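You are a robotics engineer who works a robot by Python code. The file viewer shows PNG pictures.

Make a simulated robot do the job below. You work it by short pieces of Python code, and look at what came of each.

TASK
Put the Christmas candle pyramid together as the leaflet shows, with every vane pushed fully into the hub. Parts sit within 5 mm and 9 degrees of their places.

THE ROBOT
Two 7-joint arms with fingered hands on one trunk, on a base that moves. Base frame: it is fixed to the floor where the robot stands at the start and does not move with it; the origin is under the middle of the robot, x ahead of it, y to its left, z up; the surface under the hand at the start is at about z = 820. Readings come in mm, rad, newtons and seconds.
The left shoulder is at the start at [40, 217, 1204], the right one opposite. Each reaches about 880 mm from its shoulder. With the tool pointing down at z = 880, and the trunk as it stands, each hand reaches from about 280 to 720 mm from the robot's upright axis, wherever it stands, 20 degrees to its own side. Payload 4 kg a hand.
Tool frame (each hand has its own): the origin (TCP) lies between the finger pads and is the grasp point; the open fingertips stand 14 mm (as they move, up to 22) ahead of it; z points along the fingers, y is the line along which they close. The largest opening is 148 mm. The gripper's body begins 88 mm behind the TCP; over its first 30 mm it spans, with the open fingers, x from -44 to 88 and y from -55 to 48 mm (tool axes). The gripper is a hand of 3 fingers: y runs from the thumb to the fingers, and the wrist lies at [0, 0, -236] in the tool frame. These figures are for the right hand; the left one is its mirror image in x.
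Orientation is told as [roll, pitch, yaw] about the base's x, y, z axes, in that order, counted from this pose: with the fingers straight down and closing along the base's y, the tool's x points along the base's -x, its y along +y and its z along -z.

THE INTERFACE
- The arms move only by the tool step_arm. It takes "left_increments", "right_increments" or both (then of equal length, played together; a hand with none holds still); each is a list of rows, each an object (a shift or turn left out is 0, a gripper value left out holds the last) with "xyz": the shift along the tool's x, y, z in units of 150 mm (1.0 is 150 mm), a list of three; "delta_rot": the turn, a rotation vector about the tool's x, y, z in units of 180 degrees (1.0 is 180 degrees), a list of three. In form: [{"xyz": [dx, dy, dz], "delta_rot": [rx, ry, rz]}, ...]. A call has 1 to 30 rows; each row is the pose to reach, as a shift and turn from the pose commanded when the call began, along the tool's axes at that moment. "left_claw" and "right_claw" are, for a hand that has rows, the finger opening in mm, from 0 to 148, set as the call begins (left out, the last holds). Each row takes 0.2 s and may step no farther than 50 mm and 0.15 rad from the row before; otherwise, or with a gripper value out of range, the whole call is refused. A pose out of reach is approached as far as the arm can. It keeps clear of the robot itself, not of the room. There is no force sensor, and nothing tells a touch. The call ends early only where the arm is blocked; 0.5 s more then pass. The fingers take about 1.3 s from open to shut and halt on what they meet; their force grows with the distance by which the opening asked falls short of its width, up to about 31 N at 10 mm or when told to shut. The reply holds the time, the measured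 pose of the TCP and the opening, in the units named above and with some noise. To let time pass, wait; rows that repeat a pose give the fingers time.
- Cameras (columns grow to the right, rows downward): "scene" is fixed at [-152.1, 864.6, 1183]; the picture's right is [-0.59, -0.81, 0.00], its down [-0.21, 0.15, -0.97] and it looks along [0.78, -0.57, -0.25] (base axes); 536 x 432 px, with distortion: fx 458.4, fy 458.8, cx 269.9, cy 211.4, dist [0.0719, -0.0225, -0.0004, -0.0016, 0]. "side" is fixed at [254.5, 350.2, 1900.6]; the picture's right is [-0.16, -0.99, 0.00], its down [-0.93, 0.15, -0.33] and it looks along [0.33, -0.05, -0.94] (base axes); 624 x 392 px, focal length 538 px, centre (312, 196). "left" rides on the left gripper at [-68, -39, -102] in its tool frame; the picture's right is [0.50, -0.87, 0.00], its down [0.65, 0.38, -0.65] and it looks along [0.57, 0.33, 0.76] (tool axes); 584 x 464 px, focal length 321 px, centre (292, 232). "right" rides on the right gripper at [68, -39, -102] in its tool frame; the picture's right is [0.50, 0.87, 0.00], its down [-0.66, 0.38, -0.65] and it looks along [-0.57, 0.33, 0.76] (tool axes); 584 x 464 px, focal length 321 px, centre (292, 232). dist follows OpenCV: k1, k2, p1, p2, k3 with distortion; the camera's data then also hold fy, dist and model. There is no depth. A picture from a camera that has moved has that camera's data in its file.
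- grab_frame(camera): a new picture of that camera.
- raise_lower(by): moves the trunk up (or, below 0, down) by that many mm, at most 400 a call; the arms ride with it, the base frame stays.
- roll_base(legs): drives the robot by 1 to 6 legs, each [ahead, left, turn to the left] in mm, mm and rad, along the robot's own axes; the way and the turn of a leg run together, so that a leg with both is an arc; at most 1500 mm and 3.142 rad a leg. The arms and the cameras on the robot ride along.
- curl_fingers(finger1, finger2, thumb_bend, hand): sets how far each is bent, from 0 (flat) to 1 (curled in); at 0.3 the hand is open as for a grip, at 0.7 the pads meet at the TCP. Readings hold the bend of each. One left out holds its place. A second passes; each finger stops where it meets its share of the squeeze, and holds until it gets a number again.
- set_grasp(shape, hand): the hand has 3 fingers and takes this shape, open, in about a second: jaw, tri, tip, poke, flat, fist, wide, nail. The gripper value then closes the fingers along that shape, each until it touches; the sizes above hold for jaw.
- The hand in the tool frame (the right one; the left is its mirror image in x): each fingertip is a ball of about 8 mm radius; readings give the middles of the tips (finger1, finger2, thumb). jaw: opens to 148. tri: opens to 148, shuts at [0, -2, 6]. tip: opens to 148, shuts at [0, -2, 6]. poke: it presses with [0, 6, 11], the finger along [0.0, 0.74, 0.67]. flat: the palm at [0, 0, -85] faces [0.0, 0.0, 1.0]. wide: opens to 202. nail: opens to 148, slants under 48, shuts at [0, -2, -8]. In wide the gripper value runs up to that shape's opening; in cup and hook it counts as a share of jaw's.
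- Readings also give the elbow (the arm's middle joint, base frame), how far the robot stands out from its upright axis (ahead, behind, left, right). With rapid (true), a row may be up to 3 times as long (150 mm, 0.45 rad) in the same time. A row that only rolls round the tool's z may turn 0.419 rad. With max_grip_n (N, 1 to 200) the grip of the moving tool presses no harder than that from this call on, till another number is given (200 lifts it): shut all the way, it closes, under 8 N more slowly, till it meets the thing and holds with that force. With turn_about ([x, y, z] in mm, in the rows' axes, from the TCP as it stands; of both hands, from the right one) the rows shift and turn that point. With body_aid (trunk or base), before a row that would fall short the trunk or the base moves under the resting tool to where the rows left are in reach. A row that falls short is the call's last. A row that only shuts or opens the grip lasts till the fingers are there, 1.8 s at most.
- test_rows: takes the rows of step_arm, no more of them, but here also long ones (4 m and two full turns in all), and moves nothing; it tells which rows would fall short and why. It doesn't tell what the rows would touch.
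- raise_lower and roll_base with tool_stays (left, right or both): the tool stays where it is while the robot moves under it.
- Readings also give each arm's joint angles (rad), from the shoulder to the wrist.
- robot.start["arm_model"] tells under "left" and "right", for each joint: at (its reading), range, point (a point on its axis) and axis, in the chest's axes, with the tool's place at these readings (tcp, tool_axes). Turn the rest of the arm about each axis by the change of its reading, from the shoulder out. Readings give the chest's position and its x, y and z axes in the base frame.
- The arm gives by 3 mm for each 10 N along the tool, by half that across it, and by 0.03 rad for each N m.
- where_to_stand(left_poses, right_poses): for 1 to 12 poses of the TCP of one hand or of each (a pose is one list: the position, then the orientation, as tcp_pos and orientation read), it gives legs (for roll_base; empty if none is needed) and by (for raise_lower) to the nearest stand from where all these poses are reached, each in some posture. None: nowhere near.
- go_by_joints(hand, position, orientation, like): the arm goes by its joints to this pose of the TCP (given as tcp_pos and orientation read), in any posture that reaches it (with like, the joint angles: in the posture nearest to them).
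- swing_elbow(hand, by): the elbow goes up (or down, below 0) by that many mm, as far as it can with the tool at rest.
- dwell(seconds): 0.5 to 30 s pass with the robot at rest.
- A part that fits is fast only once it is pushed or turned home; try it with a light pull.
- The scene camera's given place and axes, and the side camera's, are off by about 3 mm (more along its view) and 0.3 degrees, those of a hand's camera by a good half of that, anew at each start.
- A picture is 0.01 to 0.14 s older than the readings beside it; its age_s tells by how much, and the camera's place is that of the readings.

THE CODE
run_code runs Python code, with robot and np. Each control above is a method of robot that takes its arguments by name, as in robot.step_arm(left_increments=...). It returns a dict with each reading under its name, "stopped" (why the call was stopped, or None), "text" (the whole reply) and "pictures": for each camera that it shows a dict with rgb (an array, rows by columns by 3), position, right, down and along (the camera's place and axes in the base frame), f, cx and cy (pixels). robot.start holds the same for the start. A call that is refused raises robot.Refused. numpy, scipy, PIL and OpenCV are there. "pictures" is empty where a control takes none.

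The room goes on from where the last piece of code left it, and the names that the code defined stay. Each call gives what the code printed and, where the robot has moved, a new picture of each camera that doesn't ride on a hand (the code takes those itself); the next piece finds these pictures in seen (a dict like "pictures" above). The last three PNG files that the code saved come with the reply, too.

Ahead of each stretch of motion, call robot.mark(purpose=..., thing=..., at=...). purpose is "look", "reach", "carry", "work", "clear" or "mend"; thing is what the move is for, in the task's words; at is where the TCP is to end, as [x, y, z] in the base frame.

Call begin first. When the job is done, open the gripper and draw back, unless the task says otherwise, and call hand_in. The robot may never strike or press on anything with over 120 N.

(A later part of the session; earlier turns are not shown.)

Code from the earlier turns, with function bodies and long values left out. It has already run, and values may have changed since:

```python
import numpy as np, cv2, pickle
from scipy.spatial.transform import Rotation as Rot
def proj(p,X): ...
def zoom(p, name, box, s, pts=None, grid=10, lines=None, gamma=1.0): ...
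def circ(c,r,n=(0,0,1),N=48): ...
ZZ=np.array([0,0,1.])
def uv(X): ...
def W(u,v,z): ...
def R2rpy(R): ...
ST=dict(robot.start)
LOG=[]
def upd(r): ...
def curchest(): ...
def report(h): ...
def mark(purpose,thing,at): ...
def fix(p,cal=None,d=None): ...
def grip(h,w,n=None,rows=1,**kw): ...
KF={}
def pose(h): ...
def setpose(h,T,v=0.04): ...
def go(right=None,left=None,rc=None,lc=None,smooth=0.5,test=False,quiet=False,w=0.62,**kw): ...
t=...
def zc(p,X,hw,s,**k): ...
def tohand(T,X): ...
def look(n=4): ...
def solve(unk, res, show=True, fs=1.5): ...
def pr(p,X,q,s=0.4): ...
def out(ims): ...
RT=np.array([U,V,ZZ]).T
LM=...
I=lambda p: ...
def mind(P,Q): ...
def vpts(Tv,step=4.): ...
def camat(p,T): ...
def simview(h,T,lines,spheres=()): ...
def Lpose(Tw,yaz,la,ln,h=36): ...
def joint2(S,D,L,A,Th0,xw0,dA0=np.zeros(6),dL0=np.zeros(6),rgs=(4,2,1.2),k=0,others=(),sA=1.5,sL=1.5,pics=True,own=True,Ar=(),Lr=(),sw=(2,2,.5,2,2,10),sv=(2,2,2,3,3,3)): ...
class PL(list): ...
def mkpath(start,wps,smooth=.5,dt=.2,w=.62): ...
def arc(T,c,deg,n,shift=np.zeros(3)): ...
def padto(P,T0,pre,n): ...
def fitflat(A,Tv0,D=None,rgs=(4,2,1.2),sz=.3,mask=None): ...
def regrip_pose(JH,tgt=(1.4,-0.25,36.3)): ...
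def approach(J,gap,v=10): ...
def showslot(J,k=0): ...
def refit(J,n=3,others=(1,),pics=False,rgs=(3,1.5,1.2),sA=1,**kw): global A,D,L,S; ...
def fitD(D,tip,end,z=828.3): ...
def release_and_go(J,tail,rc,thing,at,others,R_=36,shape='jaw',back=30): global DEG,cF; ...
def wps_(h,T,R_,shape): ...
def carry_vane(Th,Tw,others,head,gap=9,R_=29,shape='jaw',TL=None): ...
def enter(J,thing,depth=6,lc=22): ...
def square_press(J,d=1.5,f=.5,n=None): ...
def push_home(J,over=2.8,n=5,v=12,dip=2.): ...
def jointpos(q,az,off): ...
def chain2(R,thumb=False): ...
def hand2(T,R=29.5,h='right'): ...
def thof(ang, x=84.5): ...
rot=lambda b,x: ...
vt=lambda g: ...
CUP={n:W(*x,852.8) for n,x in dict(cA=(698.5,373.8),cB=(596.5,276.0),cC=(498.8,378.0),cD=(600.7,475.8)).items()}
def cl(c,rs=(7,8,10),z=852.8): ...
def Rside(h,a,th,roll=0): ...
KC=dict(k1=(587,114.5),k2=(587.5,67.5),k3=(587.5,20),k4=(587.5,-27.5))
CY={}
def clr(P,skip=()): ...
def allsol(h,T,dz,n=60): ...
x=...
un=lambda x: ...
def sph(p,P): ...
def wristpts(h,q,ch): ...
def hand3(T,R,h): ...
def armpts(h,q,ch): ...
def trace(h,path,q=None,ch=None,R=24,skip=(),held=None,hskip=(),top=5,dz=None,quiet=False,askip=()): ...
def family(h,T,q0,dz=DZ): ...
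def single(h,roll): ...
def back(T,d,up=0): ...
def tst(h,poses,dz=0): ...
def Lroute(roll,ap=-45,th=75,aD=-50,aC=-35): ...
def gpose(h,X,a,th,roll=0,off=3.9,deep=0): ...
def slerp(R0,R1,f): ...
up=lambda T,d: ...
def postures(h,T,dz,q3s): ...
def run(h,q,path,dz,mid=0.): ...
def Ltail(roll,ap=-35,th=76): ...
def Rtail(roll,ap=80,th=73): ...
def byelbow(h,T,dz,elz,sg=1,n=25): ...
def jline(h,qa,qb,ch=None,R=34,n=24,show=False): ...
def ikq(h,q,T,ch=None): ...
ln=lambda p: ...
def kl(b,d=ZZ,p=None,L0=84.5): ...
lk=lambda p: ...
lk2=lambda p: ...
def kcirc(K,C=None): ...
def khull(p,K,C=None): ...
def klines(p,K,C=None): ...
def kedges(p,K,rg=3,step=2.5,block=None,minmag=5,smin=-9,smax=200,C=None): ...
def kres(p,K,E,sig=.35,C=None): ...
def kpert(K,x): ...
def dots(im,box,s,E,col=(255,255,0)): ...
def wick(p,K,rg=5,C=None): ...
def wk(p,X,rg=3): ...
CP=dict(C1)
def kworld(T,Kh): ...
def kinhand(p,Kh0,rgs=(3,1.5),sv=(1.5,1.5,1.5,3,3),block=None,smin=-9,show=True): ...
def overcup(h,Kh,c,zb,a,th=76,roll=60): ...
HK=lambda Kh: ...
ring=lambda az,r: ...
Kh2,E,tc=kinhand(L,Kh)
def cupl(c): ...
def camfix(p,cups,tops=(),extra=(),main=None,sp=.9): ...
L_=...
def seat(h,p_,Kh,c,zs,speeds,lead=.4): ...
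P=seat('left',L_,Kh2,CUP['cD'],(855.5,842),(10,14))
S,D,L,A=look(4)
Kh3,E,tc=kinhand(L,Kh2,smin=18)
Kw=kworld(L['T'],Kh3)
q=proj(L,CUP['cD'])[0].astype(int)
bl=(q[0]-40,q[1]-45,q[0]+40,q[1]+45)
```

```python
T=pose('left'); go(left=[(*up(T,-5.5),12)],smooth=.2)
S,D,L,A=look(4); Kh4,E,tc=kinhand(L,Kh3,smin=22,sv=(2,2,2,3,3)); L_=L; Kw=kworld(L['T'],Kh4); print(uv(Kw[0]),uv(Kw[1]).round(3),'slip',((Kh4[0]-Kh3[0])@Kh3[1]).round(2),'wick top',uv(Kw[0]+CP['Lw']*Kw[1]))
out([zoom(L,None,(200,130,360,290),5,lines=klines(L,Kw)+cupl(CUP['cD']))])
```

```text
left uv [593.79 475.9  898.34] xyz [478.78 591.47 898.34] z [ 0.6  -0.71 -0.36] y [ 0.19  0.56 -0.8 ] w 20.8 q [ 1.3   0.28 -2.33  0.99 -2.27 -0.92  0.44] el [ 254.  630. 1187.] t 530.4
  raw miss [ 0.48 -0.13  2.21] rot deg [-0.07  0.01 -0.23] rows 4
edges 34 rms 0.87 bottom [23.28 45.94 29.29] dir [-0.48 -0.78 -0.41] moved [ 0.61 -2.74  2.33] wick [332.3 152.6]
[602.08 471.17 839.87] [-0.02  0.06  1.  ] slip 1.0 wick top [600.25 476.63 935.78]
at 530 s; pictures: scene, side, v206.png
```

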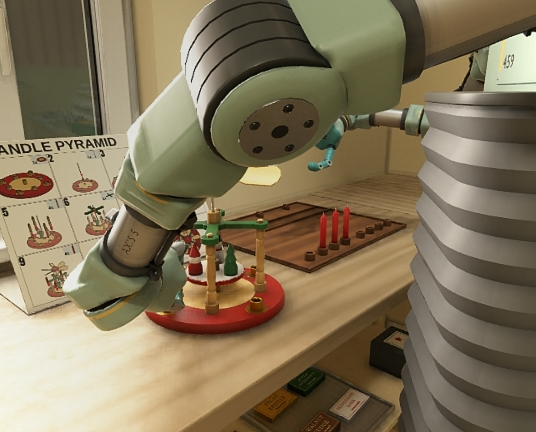

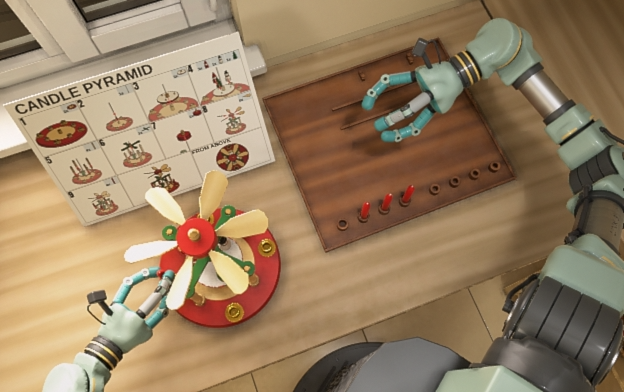

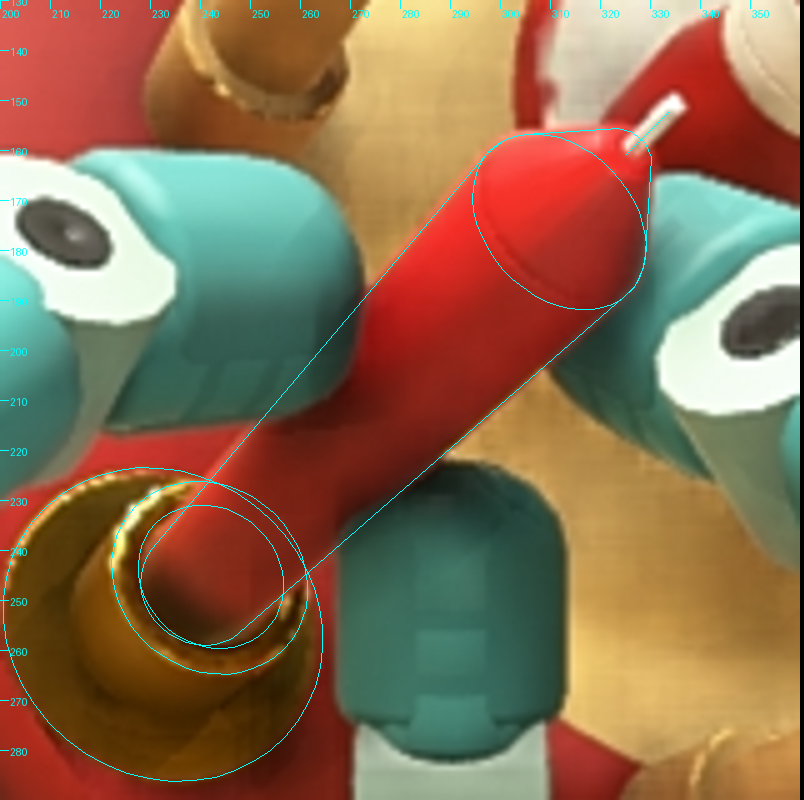

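```python
KC.update(k1=(587.5,114.6),k2=(587.5,67.7),k3=(587.8,20.5),k4=(587.8,-26.6))
CY['kD']=(*uv(CUP['cD'])[:2],7,839,936)
T=pose('left'); G2=gpose('left',W(*KC['k2'],888),-35,81,60,off=5)
side=lambda X,z,a,th=81:gpose('left',np.r_[X[:2],z],a,th,60,off=5)
wps=[(*back(T,30,2),70),(*side(ring(122,160),915,-48,75),170),(*side(ring(160,172),925,-44,78),170),(*side(ring(205,182),925,-38),180),(*side(ring(243,232),918,-35),200),(*back(G2,50,14),160),(*back(G2,20,4),70)]
P=[T,T]+mkpath(T,wps); Q=trace('left',P[2:],R=34,top=9); print(Q[::3].round(2)); go(left=PL(P),test=True)
print([(k,round(float(d))) for k,d in sorted(clr(hand3(G2,34,'left')).items(),key=lambda x:x[1])[:5]])
```

```text
left 23 clear: [('hand:kD', 6, 1), ('hand:k2', 11, 22), ('hand:table', 11, 22), ('hand:cD', 12, 0), ('hand:figs', 14, 0), ('hand:base', 15, 0), ('hand:xendC', 20, 0), ('hand:hk2', 21, 22), ('hand:postC', 24, 0)] 
    q [ 0.08 -0.19 -0.97  1.4  -2.39  0.35 -1.5 ] el [114. 316. 951.] err 0.0 min j5-7 [-2.52 -0.95 -1.5 ] max [-1.94  0.48  0.49]
[[ 1.28  0.28 -2.32  0.95 -2.29 -0.94  0.48]
 [ 1.28  0.41 -2.27  1.07 -2.33 -0.94  0.43]
 [ 1.23  0.66 -2.17  1.48 -2.3  -0.76  0.1 ]
 [ 0.98  0.77 -1.93  1.83 -2.14 -0.42 -0.45]
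 [ 0.28  0.57 -1.15  1.96 -2.02  0.2  -1.27]
 [ 0.04  0.17 -0.95  1.86 -2.46  0.47 -1.3 ]
 [ 0.03 -0.09 -0.95  1.6  -2.5   0.44 -1.42]
 [ 0.08 -0.19 -0.97  1.41 -2.4   0.35 -1.49]]
25 rows: ok
[('table', 4), ('k2', 6), ('hk2', 11), ('k3', 12), ('hk3', 21)]
at 530 s; pictures: scene, side
```

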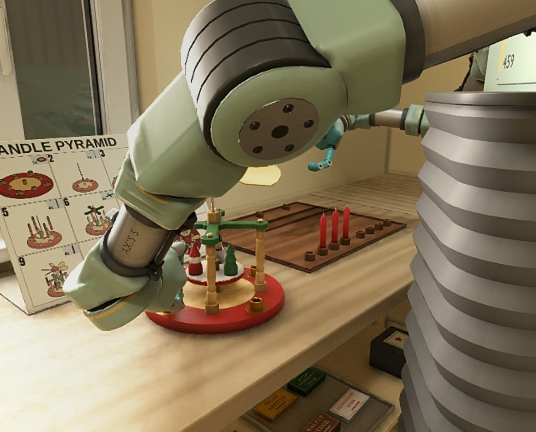

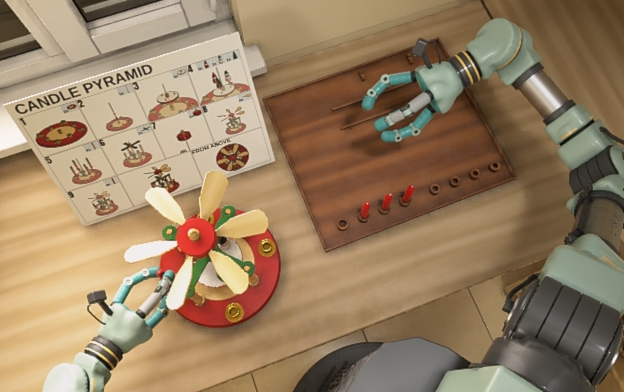

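```python
G2=gpose('left',W(*KC['k2'],888),-35,78,60,off=5)
wps=[(*back(T,32,2),70),(*side(ring(124,165),915,-48,74),170),(*side(ring(160,175),925,-44,75),170),(*side(ring(205,184),925,-38,76),180),(*side(ring(243,232),918,-35,77),200),(*back(G2,50,14),160),(*back(G2,20,4),70)]
P=[T,T]+mkpath(T,wps); Q=trace('left',P[2:],R=34,top=6); print(tst('left',[w[:2] for w in wps]+Ltail(60)[1][10:])[:300])
mark('clear','first candle',back(T,32,2)[0])
go(left=PL(P),lc=52)
S,D,L,A=look(4)
k2=(W(*KC['k2'],826.4),ZZ); kD=(np.r_[CUP['cD'][:2],840],ZZ)
out([zoom(L,None,(180,100,400,300),4,lines=klines(L,k2)),zc(S,CUP['cD']+35*ZZ,45,9,lines=klines(S,kD))])
```

```text
left 23 clear: [('hand:kD', 6, 1), ('hand:k2', 10, 22), ('hand:cD', 12, 0), ('hand:table', 14, 22), ('hand:figs', 14, 0), ('hand:base', 15, 0)] 
    q [ 0.05 -0.22 -0.93  1.44 -2.57  0.46 -1.43] el [112. 305. 952.] err 0.0 min j5-7 [-2.69 -0.95 -1.43] max [-2.06  0.6   0.49]
every row is in reach
left fingertips at the last pose, as now bent (base frame): [[365.0, 508.0, 900.0], [352.0, 485.0, 886.0], [358.0, 482.0, 913.0]]
left uv [471.1  197.27 921.44] xyz [418.26 293.1  921.44] z [ 0.79 -0.57 -0.23] y [ 0.13  0.52 -0.84] w 52.8 q [ 0.12  0.24 -1.03  1.94 -2.73  0.55 -0.98] el [ 35. 453. 942.] t 535.7
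  raw miss [-92.34 118.83  28.19] rot deg [ 0.58  1.08 -0.98] rows 25
at 536 s; pictures: scene, side, v207.png
```

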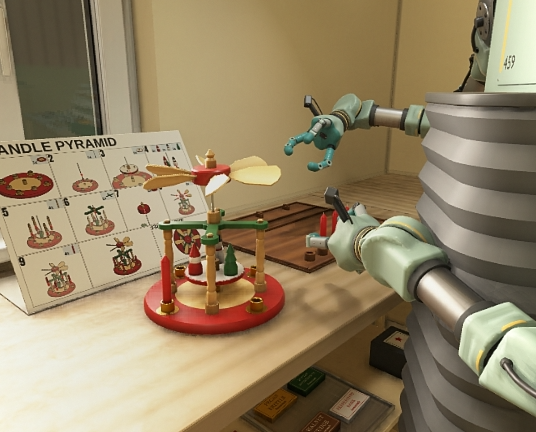

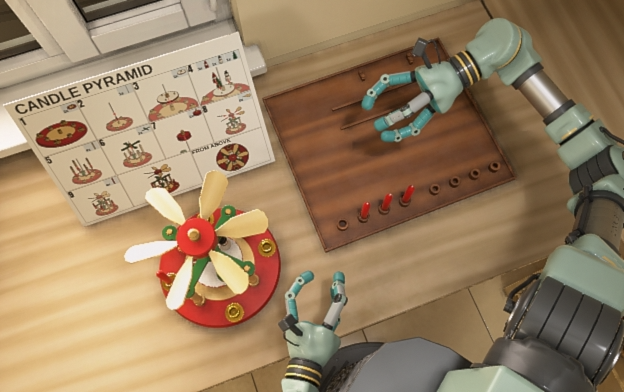

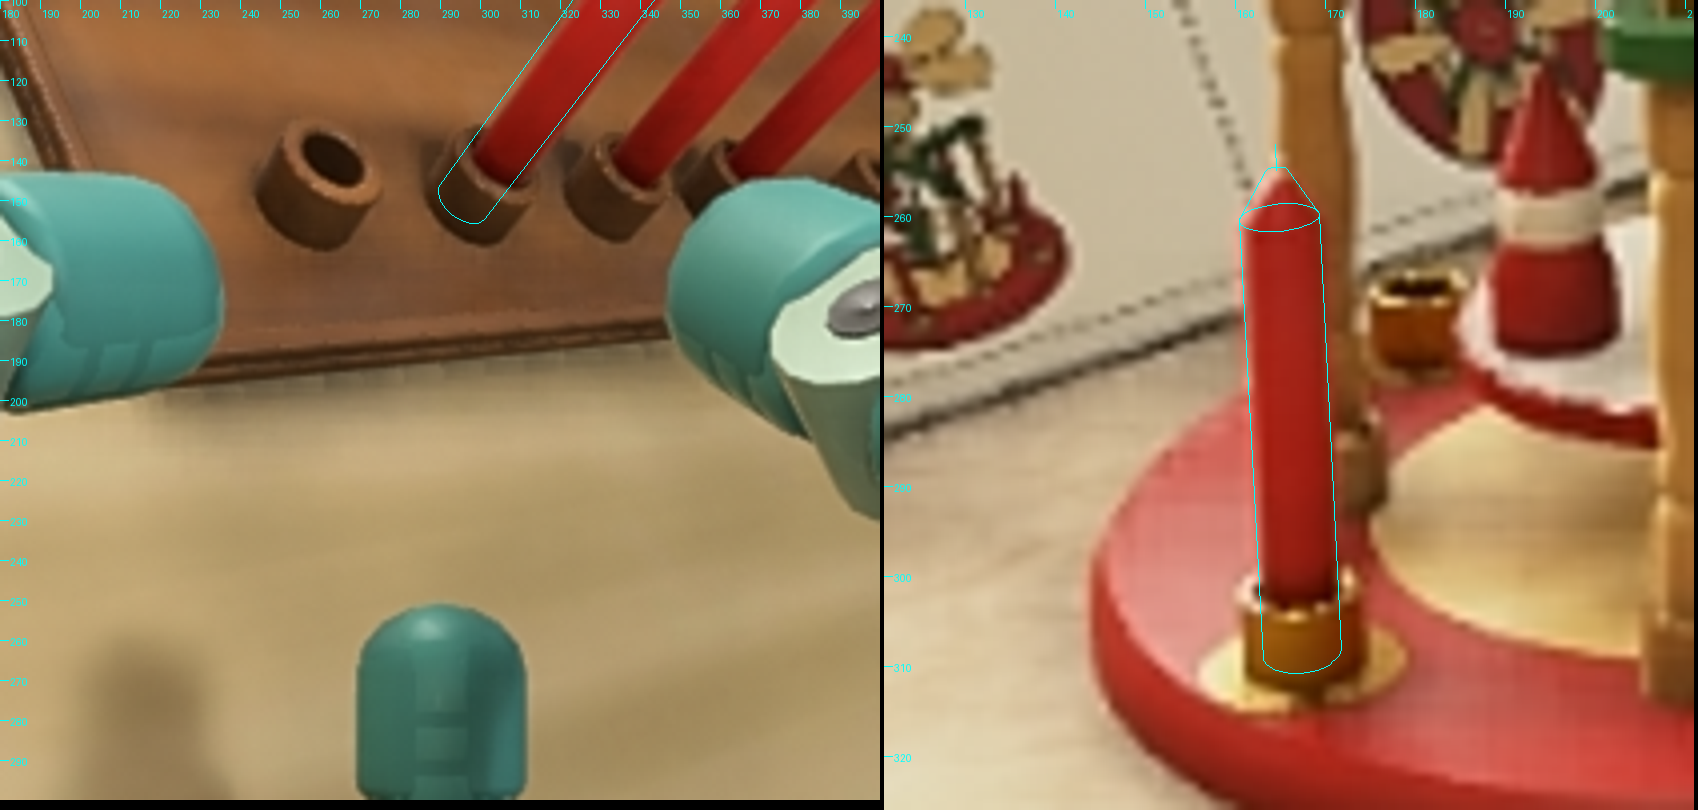

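```python
x=LOG[-1]; t=x if isinstance(x,str) else (x.get('text') if isinstance(x,dict) else str(x)); print(t[:1800]); print(ST['robot x, y, heading'],ST['chest position'])
```

```text
Traceback (most recent call last):
  File "code320", line 1, in <module>
    x=LOG[-1]; t=x if isinstance(x,str) else (x.get('text') if isinstance(x,dict) else str(x)); print(t[:1800]); print(ST['robot x, y, heading'],ST['chest position'])
                                                                                                      ~^^^^^^^
TypeError: 'NoneType' object is not subscriptable
at 536 s; pictures: none, as the robot has not moved
```

```python
print(type(LOG[-1]),{k:v for k,v in LOG[-1].items() if k!='pictures' and len(str(v))<400} if isinstance(LOG[-1],dict) else LOG[-1])
print([k for k in ST]); print(ST['robot x, y, heading'],ST['chest position'])
q=np.array(ST['left_joint angles']); AP,P_=armpts('left',q,curchest()); c=curchest()[0]; print('arm to axis',(np.hypot(*(AP[:,:2]-c[:2]).T)-AP[:,3]).round())
```

```text
<class 'dict'> {'stopped': None, 'time': 535.7, 'left_tcp_pos': [418.7, 293.0, 921.4], 'left_orientation': [-1.306, -0.506, 1.026], 'left_width': 52.8, 'left_shape': 'jaw', 'left_bend': [0.57, 0.56, 0.56], 'left_fingertips': [[-29.2, 15.7, 4.6], [28.5, 17.5, 4.8], [-0.2, -34.5, 5.1]], 'left_joint angles': [0.119, 0.237, -1.031, 1.944, -2.733, 0.552, -0.983], 'left_elbow': [-62.4, 449.8, 942.0], 'left hand out of reach, approached as far as the arm can': "row 18 (row 18: the arm would meet the robot's body; short by 10.0 mm and 0.0 rad)", 'right_tcp_pos': [671.5, 157.2, 1041.3], 'right_orientation': [-1.165, 0.488, -2.65], 'right_width': 56.0, 'right_shape': 'jaw', 'right_bend': [0.55, 0.55, 0.55], 'right_fingertips': [[31.2, 17.9, 5.8], [-31.1, 17.7, 5.6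], [0.6, -35.7, 5.4]], 'right_joint angles': [-0.262, 0.997, 0.492, 1.471, -1.477, 1.728, -2.468], 'right_elbow': [474.1, -156.6, 1112.5], "left joints allow a turn about the tool's z of": [2.269, 0.0], 'trunk travel left (down, up)': [-469.0, 36.0], 'robot x, y, heading': [77.3, 194.9, 0.822], 'stands out': [435.0, 276.0, 344.0, 716.0], 'chest position': [76.1, 190.7, 1298.3], 'chest axes': [[0.6813, 0.732, -0.0022], [-0.732, 0.6813, 0.002], [0.003, 0.0002, 1.0]]}
['stopped', 'text', 'time', 'left_tcp_pos', 'left_orientation', 'left_width', 'left_shape', 'left_bend', 'left_fingertips', 'left_joint angles', 'left_elbow', 'right_tcp_pos', 'right_orientation', 'right_width', 'right_shape', 'right_bend', 'right_fingertips', 'right_joint angles', 'right_elbow', 'trunk travel left (down, up)', 'robot x, y, heading', 'stands out', 'chest position', 'chest axes', 'pictures', 'arm_model', "left joints allow a turn about the tool's z of", "right joints allow a turn about the tool's z of", 'left hand out of reach, approached as far as the arm can']
[77.3, 194.9, 0.822] [76.1, 190.7, 1298.3]
arm to axis [225. 216. 201. 190. 188. 196. 210. 222. 238. 229. 215. 204. 203. 211. 224. 235. 253. 245. 231. 221. 221. 228. 241. 251. 206. 195. 186. 179. 181.
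 183. 187. 195. 206. 244. 230. 217. 206. 196. 163. 170. 177. 184. 192. 199. 207. 214. 222. 230. 237. 224.]
at 536 s; pictures: none, as the robot has not moved
```

```python
KF.pop('left',None); qa=np.array(ST['left_joint angles'])
for bk,hz in ((50,70),(60,40),(45,110)):
    P2=back(G2,bk,hz); qb=ikq('left',[1.04,-0.13,-2.12,1.57,-0.44,-0.84,-1.53],P2); print(qb.round(2)); TT=jline('left',qa,qb,show=True)
    print('  col',min((np.hypot(*(armpts('left',qa+s*(qb-qa),curchest())[0][:,:2]-c[:2]).T)-armpts('left',qa+s*(qb-qa),curchest())[0][:,3]).min().round() for s in np.linspace(0,1,12)),'hands',min(mind(hand3(pose('right'),36,'right'),hand3(t,34,'left'))[0] for t in TT))
```

```text
[ 1.04 -0.11 -2.1   1.76 -0.33 -1.01 -1.61]
left dev 145 sink 0 [('hand:k2', 45, 24), ('hand:table', 52, 0), ('hand:vanes', 60, 0), ('hand:k3', 67, 23)]
[[469, 195, 922], [473, 139, 986], [470, 102, 1038], [469, 77, 1073], [474, 61, 1088], [486, 51, 1081], [502, 50, 1053], [520, 62, 1010], [539, 96, 959]]
  col 163.0 hands 128.0
[ 0.99 -0.09 -2.13  1.7  -0.44 -0.98 -1.57]
left dev 151 sink 0 [('hand:k2', 45, 23), ('hand:table', 52, 0), ('hand:vanes', 60, 0), ('hand:xendB', 69, 0)]
[[469, 195, 922], [471, 139, 978], [467, 99, 1023], [465, 74, 1051], [468, 58, 1061], [479, 49, 1051], [494, 50, 1022], [512, 66, 979], [531, 101, 929]]
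  col 163.0 hands 141.5
[ 1.12 -0.12 -2.05  1.85 -0.2  -1.06 -1.66]
left dev 132 sink 0 [('hand:table', 52, 0), ('hand:k2', 57, 24), ('hand:vanes', 60, 0), ('hand:xendB', 69, 0)]
[[469, 195, 922], [476, 142, 997], [474, 107, 1059], [473, 85, 1102], [479, 70, 1123], [491, 59, 1121], [508, 54, 1096], [526, 63, 1052], [543, 93, 999]]
  col 163.0 hands 115.0
at 536 s; pictures: none, as the robot has not moved
```

```python
P2=back(G2,50,70); qb=ikq('left',[1.04,-0.13,-2.12,1.57,-0.44,-0.84,-1.53],P2)
mark('reach','second candle',G2[0])
r=robot.go_by_joints(hand='left',position=[float(x) for x in P2[0]],orientation=[float(x) for x in R2rpy(P2[1])],like=[float(x) for x in qb]); upd(r); KF.pop('left',None); report('left')
if np.linalg.norm(pose('left')[0]-P2[0])<5:
    P=mkpath(pose('left'),[(*back(G2,34,28),110),(*back(G2,20,4),60)]); trace('left',P,R=34); go(left=PL(P))
S,D,L,A=look(4)
out([zoom(L,None,(180,100,400,300),4,lines=klines(L,k2)+[circ(W(*KC['k2'],841.5),12)]),zoom(A,None,(170,170,330,320),5,lines=klines(A,k2))])
```

```text
left uv [538.91  95.62 959.27] xyz [506.17 208.23 959.27] z [ 0.8  -0.56 -0.21] y [ 0.14  0.52 -0.85] w 52.8 q [ 1.02 -0.1  -2.08  1.77 -0.32 -1.01 -1.67] el [ 304.  493. 1099.] t 539.7
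left 7 clear: [('hand:k2', 10, 6), ('hand:table', 14, 6), ('hand:hk2', 22, 6), ('hand:k3', 29, 6), ('hand:hk3', 40, 6)] 
    q [ 0.78 -0.12 -1.94  1.44 -0.63 -0.68 -1.74] el [ 263.  449. 1037.] err 0.0 min j5-7 [-0.63 -0.97 -1.74] max [-0.35 -0.68 -1.69]
left uv [562.45  78.62 892.38] xyz [532.79 196.64 892.38] z [ 0.8  -0.56 -0.21] y [ 0.14  0.52 -0.85] w 52.8 q [ 0.9  -0.18 -2.12  1.45 -0.57 -0.85 -1.51] el [ 295.  449. 1068.] t 541.4
  raw miss [-1.28  0.23 -1.13] rot deg [ 0.2  -0.03  0.12] rows 7
at 541 s; pictures: scene, side, v208.png
```

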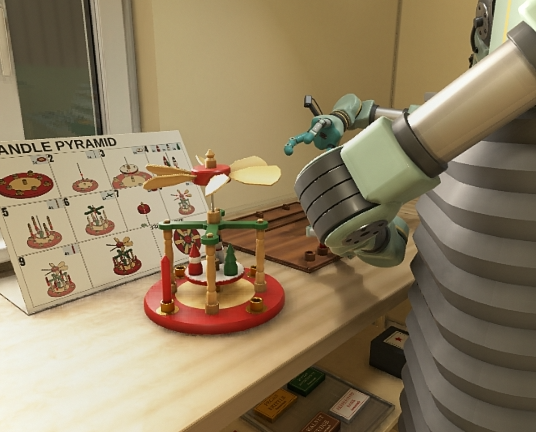

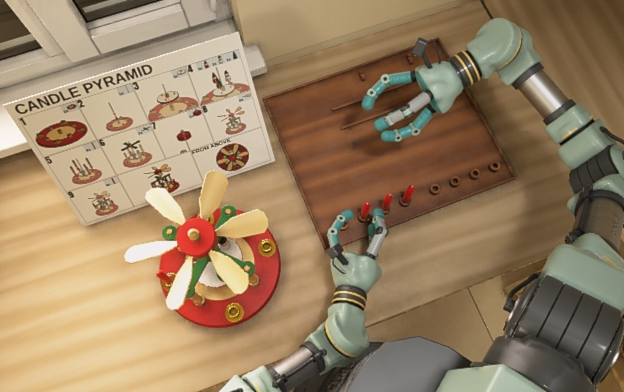

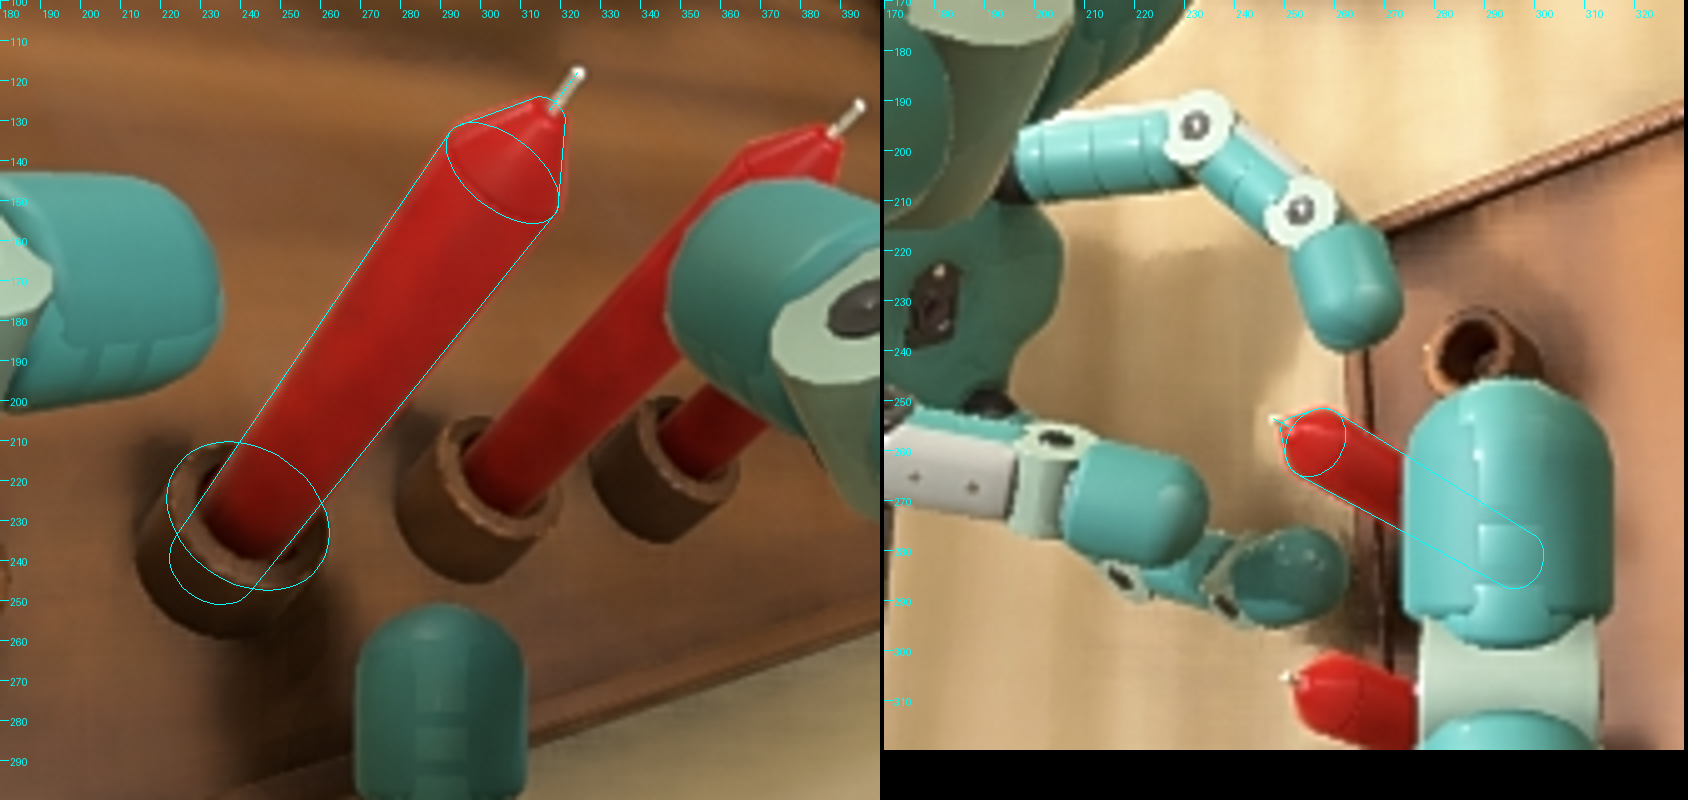

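```python
go(left=[(*G2,45)],smooth=.3)
grip('left',17,4)
GC=gpose('left',np.r_[CUP['cC'][:2],902],-32,76,60,off=5); mark('carry','second candle',GC[0])
T=pose('left'); T_gr=T; go(left=[(*up(T,18),40),(*up(T,34),70)],smooth=.3); print(ST['left_fingertips'])
S,D,L,A=look(4); K0=(tohand(T_gr,W(*KC['k2'],826.4))[0]+[0,0,1.5],un(T_gr[1].T@ZZ+[0,0,-.04])); Kh,E,tc=kinhand(L,K0,rgs=(5,3,1.5),sv=(2,2,2,4,4)); Kw=kworld(L['T'],Kh); print(uv(Kw[0]),uv(Kw[1]).round(3))
bl=(200,130,350,290); out([dots(zoom(L,None,bl,6,lines=klines(L,Kw)),bl,6,E),zoom(A,None,(200,200,320,310),8,lines=klines(A,Kw))])
```

```text
left uv [579.31  66.71 890.33] xyz [551.8  188.59 890.33] z [ 0.8  -0.56 -0.21] y [ 0.14  0.51 -0.85] w 52.8 q [ 0.86 -0.22 -2.07  1.35 -0.63 -0.77 -1.52] el [ 292.  432. 1060.] t 542.7
  raw miss [-0.95 -0.48  2.  ] rot deg [-0.55  0.1   0.03] rows 4
left width 21.2 tips [[-15.1, 9.4, 4.8], [13.1, 7.2, 4.9], [-0.1, -16.1, 5.4]] bend [0.65, 0.67, 0.64] t 544.5
left uv [580.28  66.92 924.14] xyz [552.7  189.   924.14] z [ 0.8  -0.56 -0.21] y [ 0.14  0.51 -0.85] w 20.8 q [ 0.93 -0.21 -2.05  1.47 -0.48 -0.82 -1.61] el [ 304.  445. 1080.] t 546.0
  raw miss [ 2.31  0.55 -0.98] rot deg [-0.09  0.1   0.04] rows 5
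[[-15.1, 9.4, 4.8], [13.3, 7.5, 3.9], [-0.1, -16.1, 5.4]]
edges 93 rms 0.92 bottom [24.06 55.   19.39] dir [-0.47 -0.85 -0.24] moved [-1.41 -1.39 -1.43] wick [329.1 151.8]
[589.33  68.11 861.73] [-0.04  0.01  1.  ]
at 546 s; pictures: scene, side, v209.png
```

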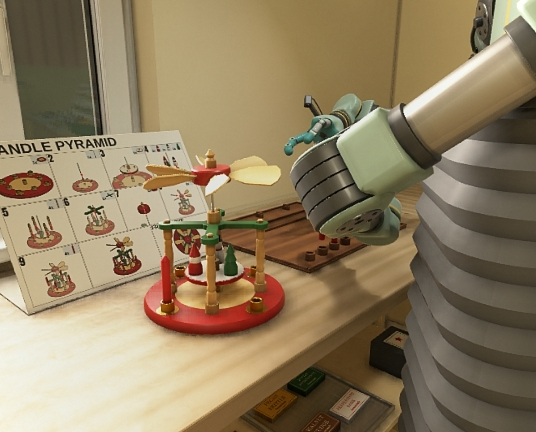

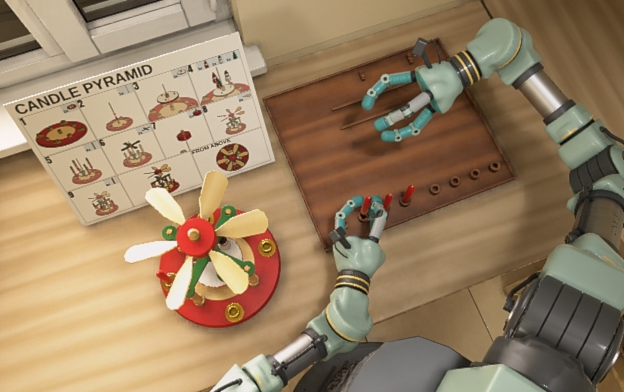

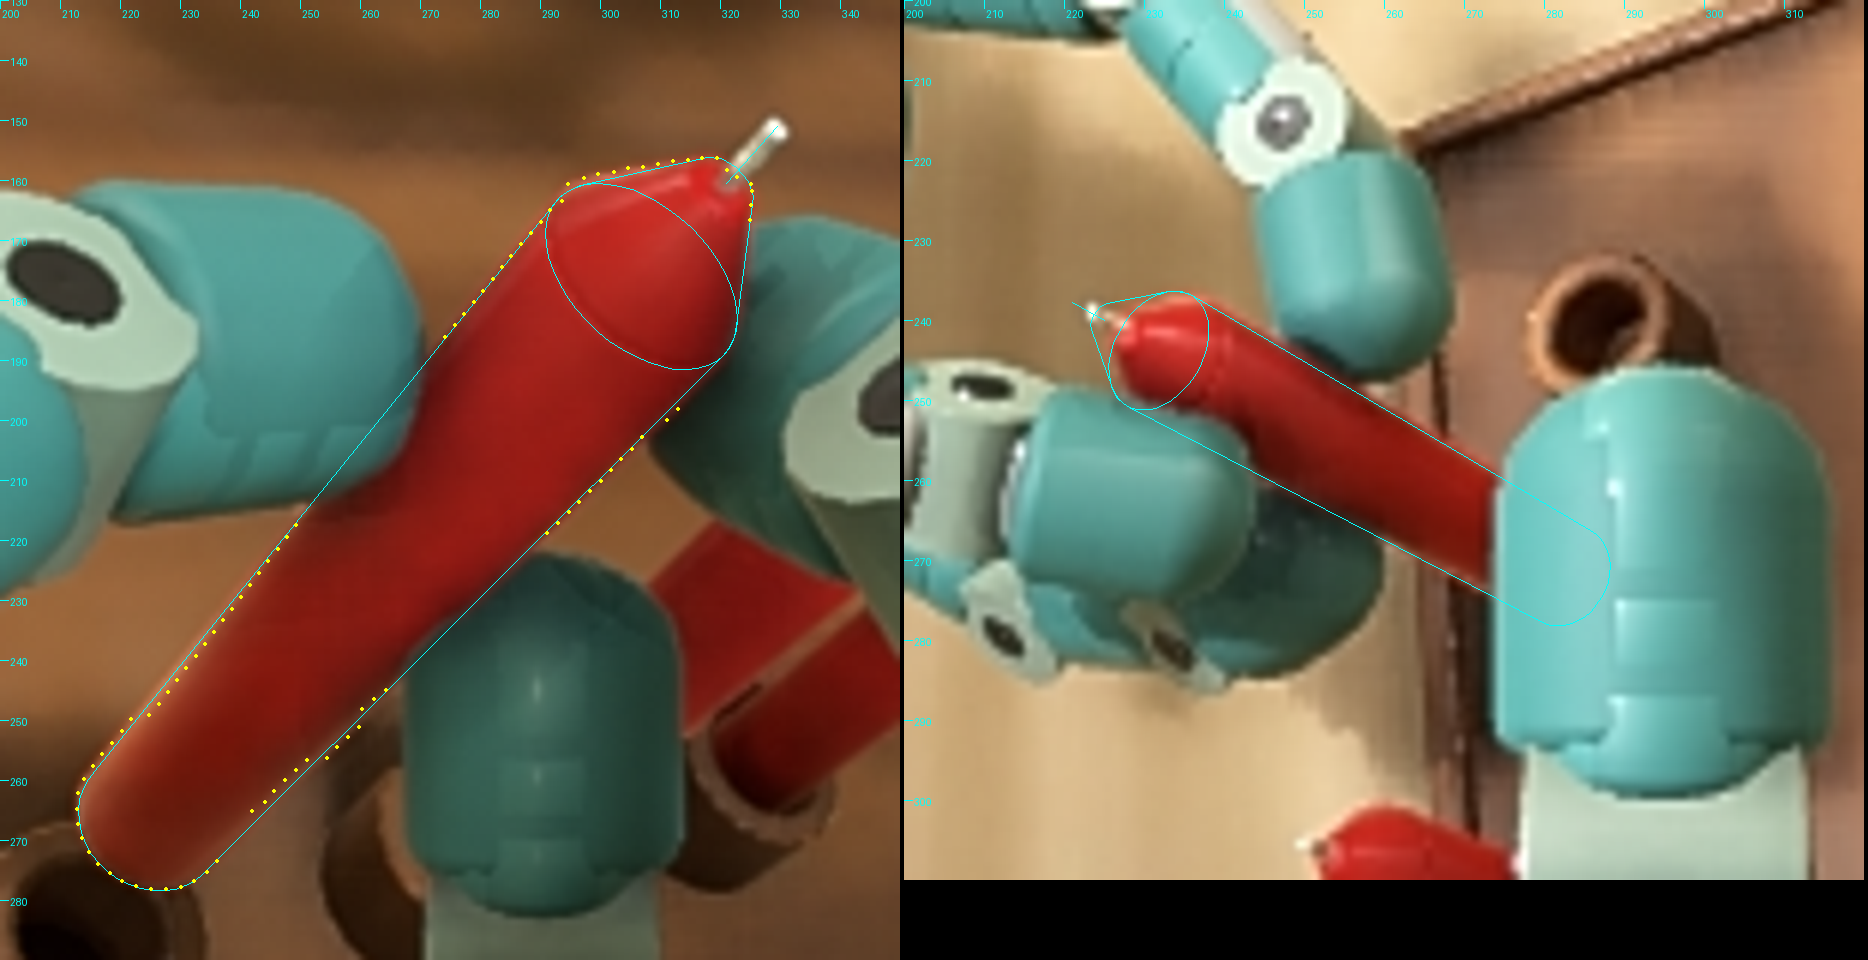

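```python
del CY['k2']; T=pose('left'); Kp=(Kh[0]+[0,-.8,1.2],un(Kh[1]+[0,0,-.03])); HC=overcup('left',Kp,CUP['cC'],858.5,-25)
wps=[(*overcup('left',Kp,ring(248,245),874,-33),150),(*overcup('left',Kp,ring(212,172),872,-28),170),(*overcup('left',Kp,ring(188,132),869,-25),130),(*up(HC,6),80),(*HC,30)]
P=mkpath(T,wps); Q=trace('left',P,R=19,held=HK(Kh),top=7); go(left=PL(P),test=True)
```

```text
left 17 clear: [('held:cC', 5, 16), ('held:base', 19, 16), ('held:hk2', 20, 0), ('hand:k3', 27, 0), ('hand:figs', 28, 15), ('held:hk1', 29, 1), ('hand:postC', 29, 15)] 
    q [ 0.87  0.62 -1.78  1.91 -0.72 -0.49 -1.75] el [ 109.  657. 1093.] err 0.0 min j5-7 [-0.72 -0.94 -1.87] max [-0.34 -0.49 -1.65]
17 rows: ok
at 546 s; pictures: scene, side
```

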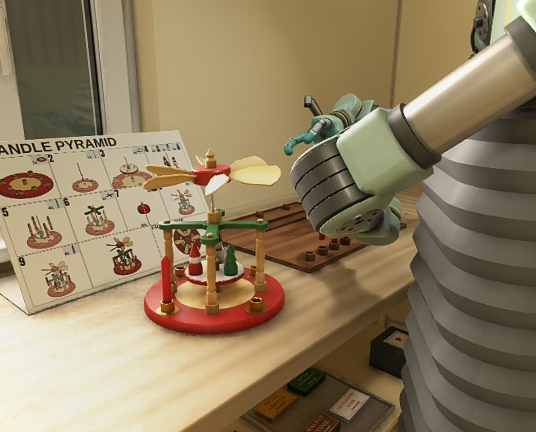

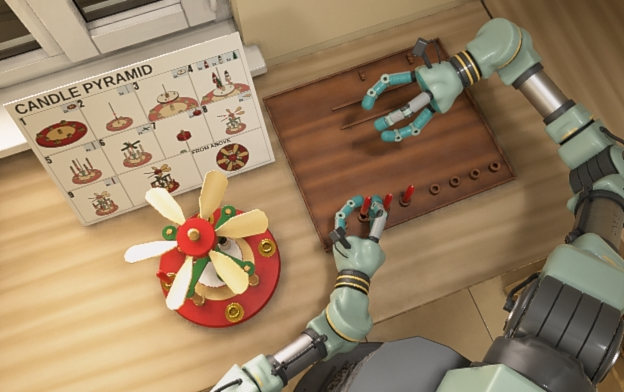

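```python
go(left=PL(P)); print(ST['left_fingertips'])
S,D,L,A=look(4); Kh2,E,tc=kinhand(L,Kp,rgs=(4,2.5,1.5)); Kw=kworld(L['T'],Kh2); print(uv(Kw[0]-CUP['cC']),uv(Kw[1]).round(3))
def cupl(c): return [circ(np.r_[c[:2],853],10.7),circ(np.r_[c[:2],839.5],18)]
def cupshow(p,n,Kw):
    q=proj(p,CUP[n])[0].astype(int); bl=(q[0]-32,q[1]-32,q[0]+32,q[1]+32); Q=proj(p,cupl(CUP[n])[0]); print(n,'model box',Q.min(0).round(1),Q.max(0).round(1))
    return [zoom(p,None,bl,10,lines=klines(p,Kw)+cupl(CUP[n]),gamma=.8),zoom(p,None,bl,10,gamma=.7,grid=5)]
out([I(L)]+cupshow(L,'cC',Kw))
out([zc(S,CUP['cC']+12*ZZ,20,14,lines=klines(S,Kw)+cupl(CUP['cC'])[:1]),zoom(L,None,(200,130,350,290),4,lines=klines(L,Kw)),zc(A,CUP['cC']+12*ZZ,20,14,lines=klines(A,Kw)+cupl(CUP['cC'])[:1])])
print([(n,proj(L,X)[0].round(1)) for n,X in {**LM,**CUP}.items()])
```

```text
left uv [494.69 374.49 922.08] xyz [403.55 471.27 922.08] z [ 0.87 -0.42 -0.27] y [-0.01  0.54 -0.84] w 20.2 q [ 1.09  0.55 -2.09  1.93 -0.77 -0.73 -1.43] el [ 156.  670. 1135.] t 549.7
  raw miss [ 1.69 -0.67  1.17] rot deg [ 0.25  0.14 -0.34] rows 17
[[-15.1, 9.4, 4.8], [13.1, 7.9, 5.1], [-0.1, -16.1, 5.4]]
edges 89 rms 0.95 bottom [23.24 54.91 19.68] dir [-0.46 -0.85 -0.25] moved [-0.82  0.71 -0.91] wick [328.6 153.1]
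[1.14 0.94 6.87] [ 0.01 -0.01  1.  ]
cC model box [202.6 254.5] [239.9 290.9]
[('tA', array([342.8, -58.4])), ('tB', array([415. ,  78.7])), ('tC', array([139. , -45.7])), ('tD', array([ 125. , -208.6])), ('boss', array([298.3, -96.7])), ('cA', array([185.4,  35.3])), ('cB', array([317.7, 155.4])), ('cC', array([221.7, 272.4])), ('cD', array([ 3.7, 95.2]))]
at 550 s; pictures: scene, side, v210.png, v211.png
```

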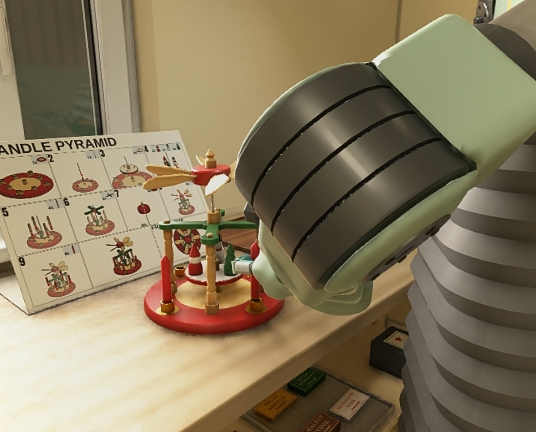

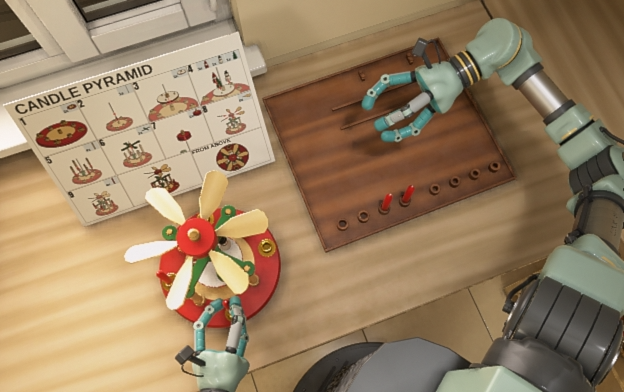

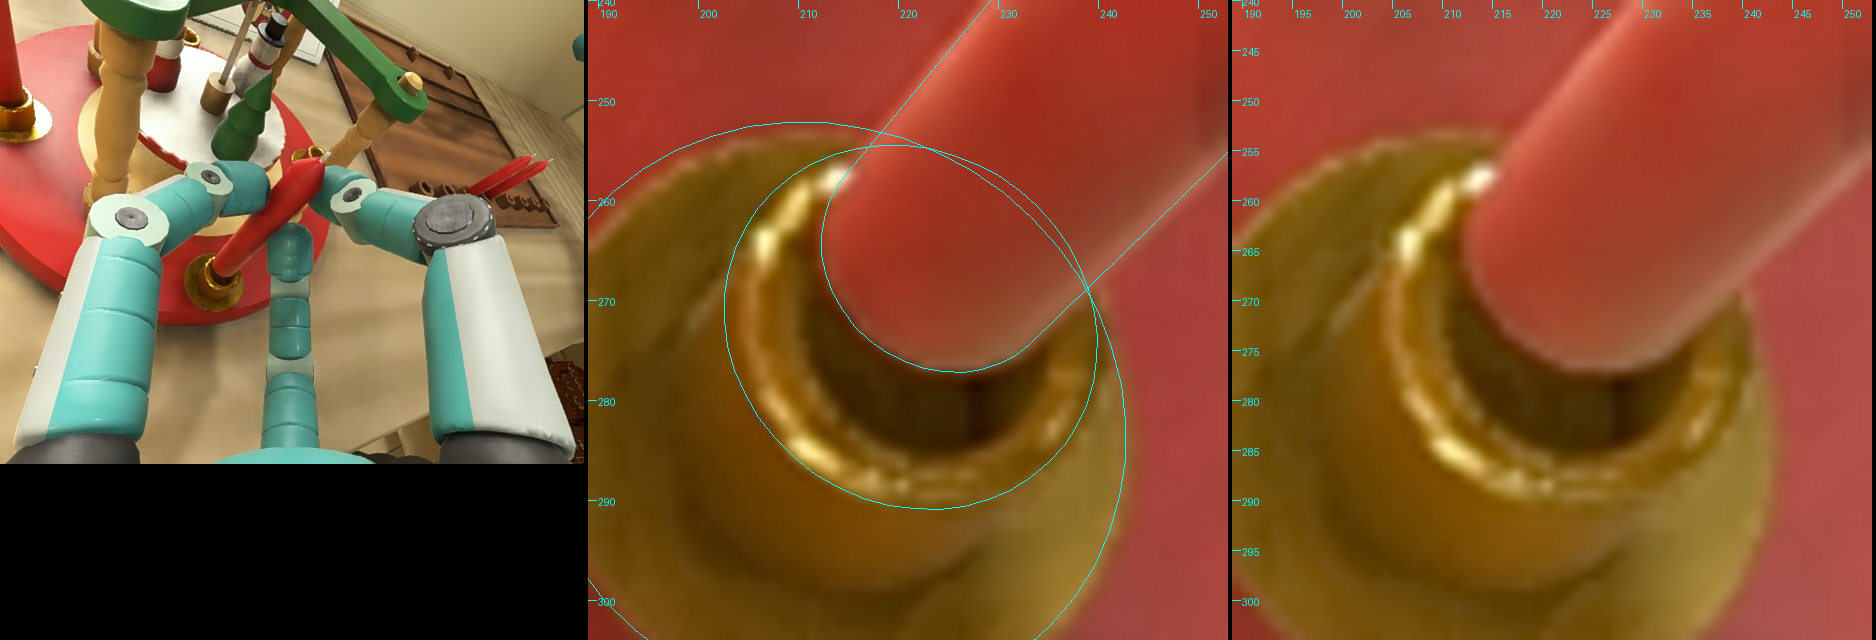

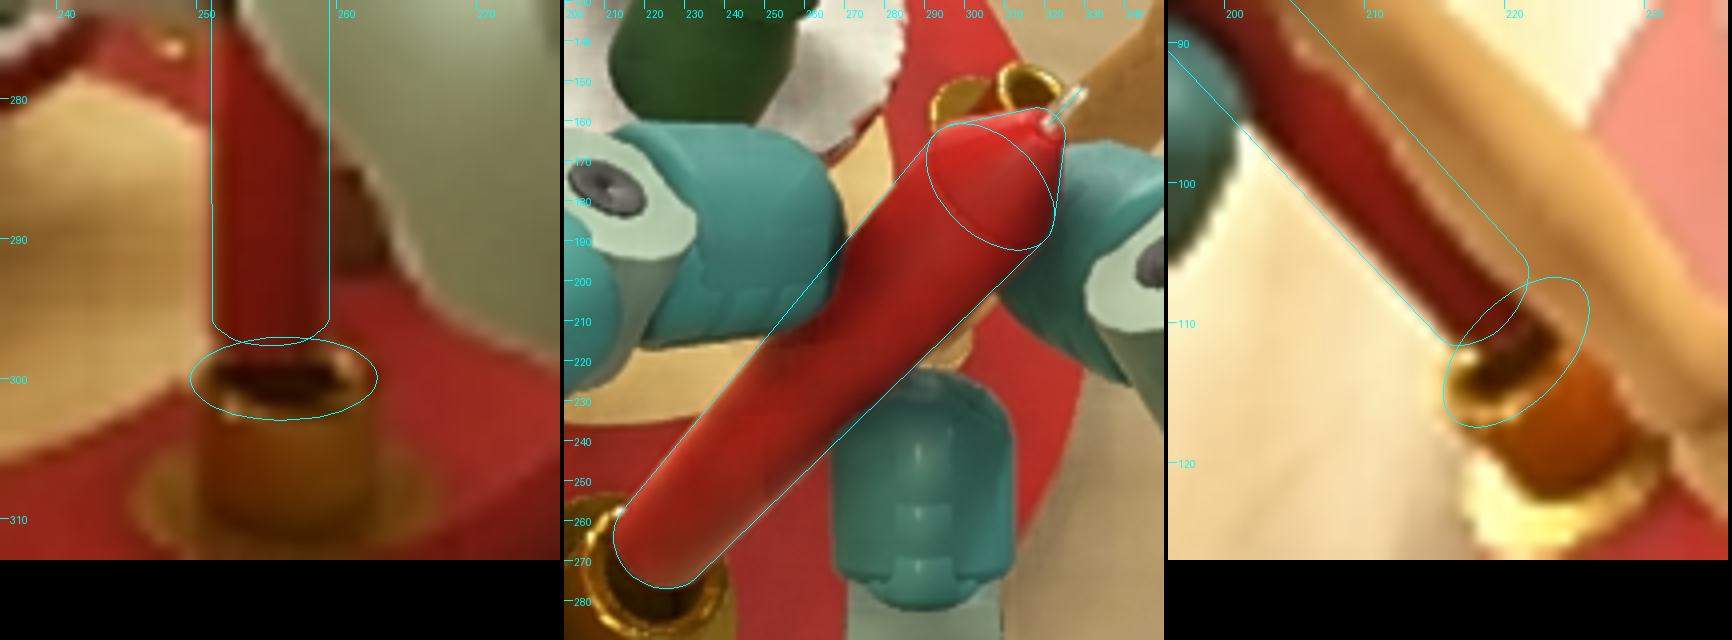

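```python
def camfix2(p,Kh,n,off,gap=None,sg=.6,lat=(),cups={},tops={},sp=1.1):
    def res(v):
        p_=fix(p,None,v['d']); K=kworld(p_['T'],Kh); r=[pr(p_,CUP[n],proj(p,CUP[n])[0]+np.array(off),.2)]
        r+=[pr(p_,CUP[m],proj(p,CUP[m])[0]+np.array(o),.8) for m,o in cups.items()]+[pr(p_,LM[m]+RT@np.r_[v['fs'],0],q,1.) for m,q in tops.items()]
        if gap is not None: r.append([(K[0][2]-CUP[n][2]-gap)/sg])
        for cam,dx,s_ in lat: r.append([((proj(cam,K[0])-proj(cam,kworld(p['T'],Kh)[0]))[0][0]-dx)/s_])
        return r
    v=solve(dict(d=(np.zeros(6),[sp]*3+[2.5]*3),fs=(np.zeros(2),[1.2,1.2])),res,show=False); p_=fix(p,None,v['d']); K=kworld(p_['T'],Kh)
    print('corr',uv(v['d'][:3]),'res',[np.round(r,1).tolist() for r in res(v)],'foot - cup',uv(K[0]-CUP[n]),'dir',uv(K[1]).round(3)); return p_
L_=camfix2(L,Kh2,'cC',(1.05,.1))
L_=camfix2(L,Kh2,'cC',(1.05,.1),gap=5.0,lat=[(S,-.1,.3)])
out([zc(L,LM['tB'],16,14,lines=[circ(LM['tB'],4.6)]),zc(L_,LM['tB'],16,14,lines=[circ(LM['tB'],4.6)]),zc(L_,CUP['cB'],20,12,lines=cupl(CUP['cB'])),zc(L_,CUP['cA'],20,12,lines=cupl(CUP['cA']))])
```

```text
corr [ 0.15  0.51 -0.15] res [[-0.0, -0.0]] foot - cup [1.29 1.46 6.72] dir [ 0.01 -0.01  1.  ]
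corr [ 0.58 -0.02 -1.47] res [[-0.1, -0.1], [0.7], [-0.5]] foot - cup [1.73 0.91 5.41] dir [ 0.01 -0.01  1.  ]
at 550 s; pictures: v212.png
```

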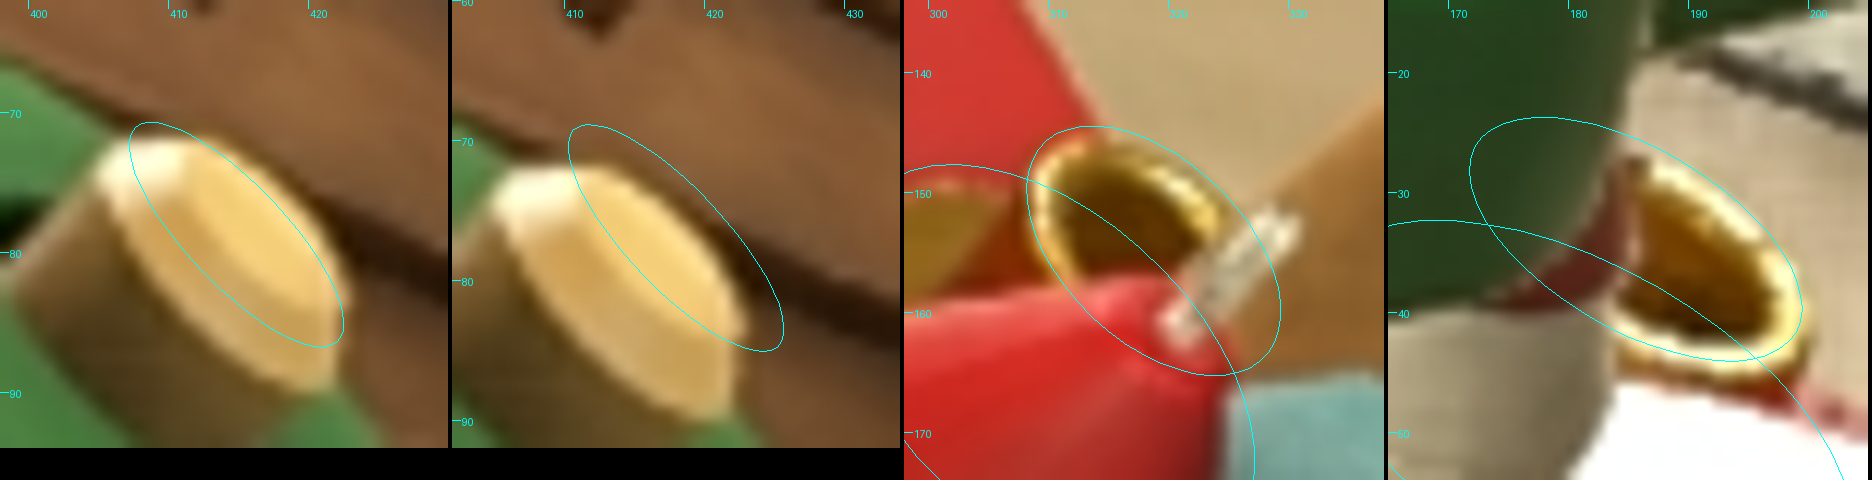

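```python
L_=camfix2(L,Kh2,'cC',(1.05,.1),gap=5.5,sg=.8,lat=[(S,-.1,.3)])
P=seat('left',L_,Kh2,CUP['cC'],(855.3,843,838.8),(9,15,10),lead=.1); go(left=PL(P))
S,D,L,A=look(4); Kh3,E,tc=kinhand(L,Kh2,smin=22,sv=(1,1,1,1.5,1.5)); Kw=kworld(L['T'],Kh3); print(uv(Kw[0]-CUP['cC']),uv(Kw[1]).round(3),'slip',((Kh3[0]-Kh2[0])@Kh2[1]).round(2))
kC=(np.r_[CUP['cC'][:2],840],ZZ)
out([zoom(L,None,(190,130,350,300),4,lines=klines(L,kworld(L['T'],Kh2))+cupl(CUP['cC'])),zc(S,CUP['cC']+35*ZZ,40,8,lines=klines(S,kC))])
```

```text
corr [ 0.39  0.2  -0.92] res [[-0.1, -0.1], [0.6], [-0.6]] foot - cup [1.54 1.14 5.96] dir [ 0.01 -0.01  1.  ]
left uv [492.29 374.82 901.51] xyz [401.14 471.09 901.51] z [ 0.87 -0.42 -0.25] y [ 0.01  0.53 -0.85] w 20.6 q [ 1.03  0.54 -2.08  1.86 -0.9  -0.71 -1.34] el [ 145.  665. 1120.] t 552.5
  raw miss [-0.92  0.84  0.84] rot deg [-0.03 -0.09 -0.  ] rows 10
edges 51 rms 0.74 bottom [23.22 52.86 21.32] dir [-0.47 -0.84 -0.28] moved [-0.02 -2.05  1.64] wick [330.4 151.5]
[  1.03  -1.41 -12.35] [-0.02  0.02  1.  ] slip 1.33
at 553 s; pictures: scene, side, v213.png
```

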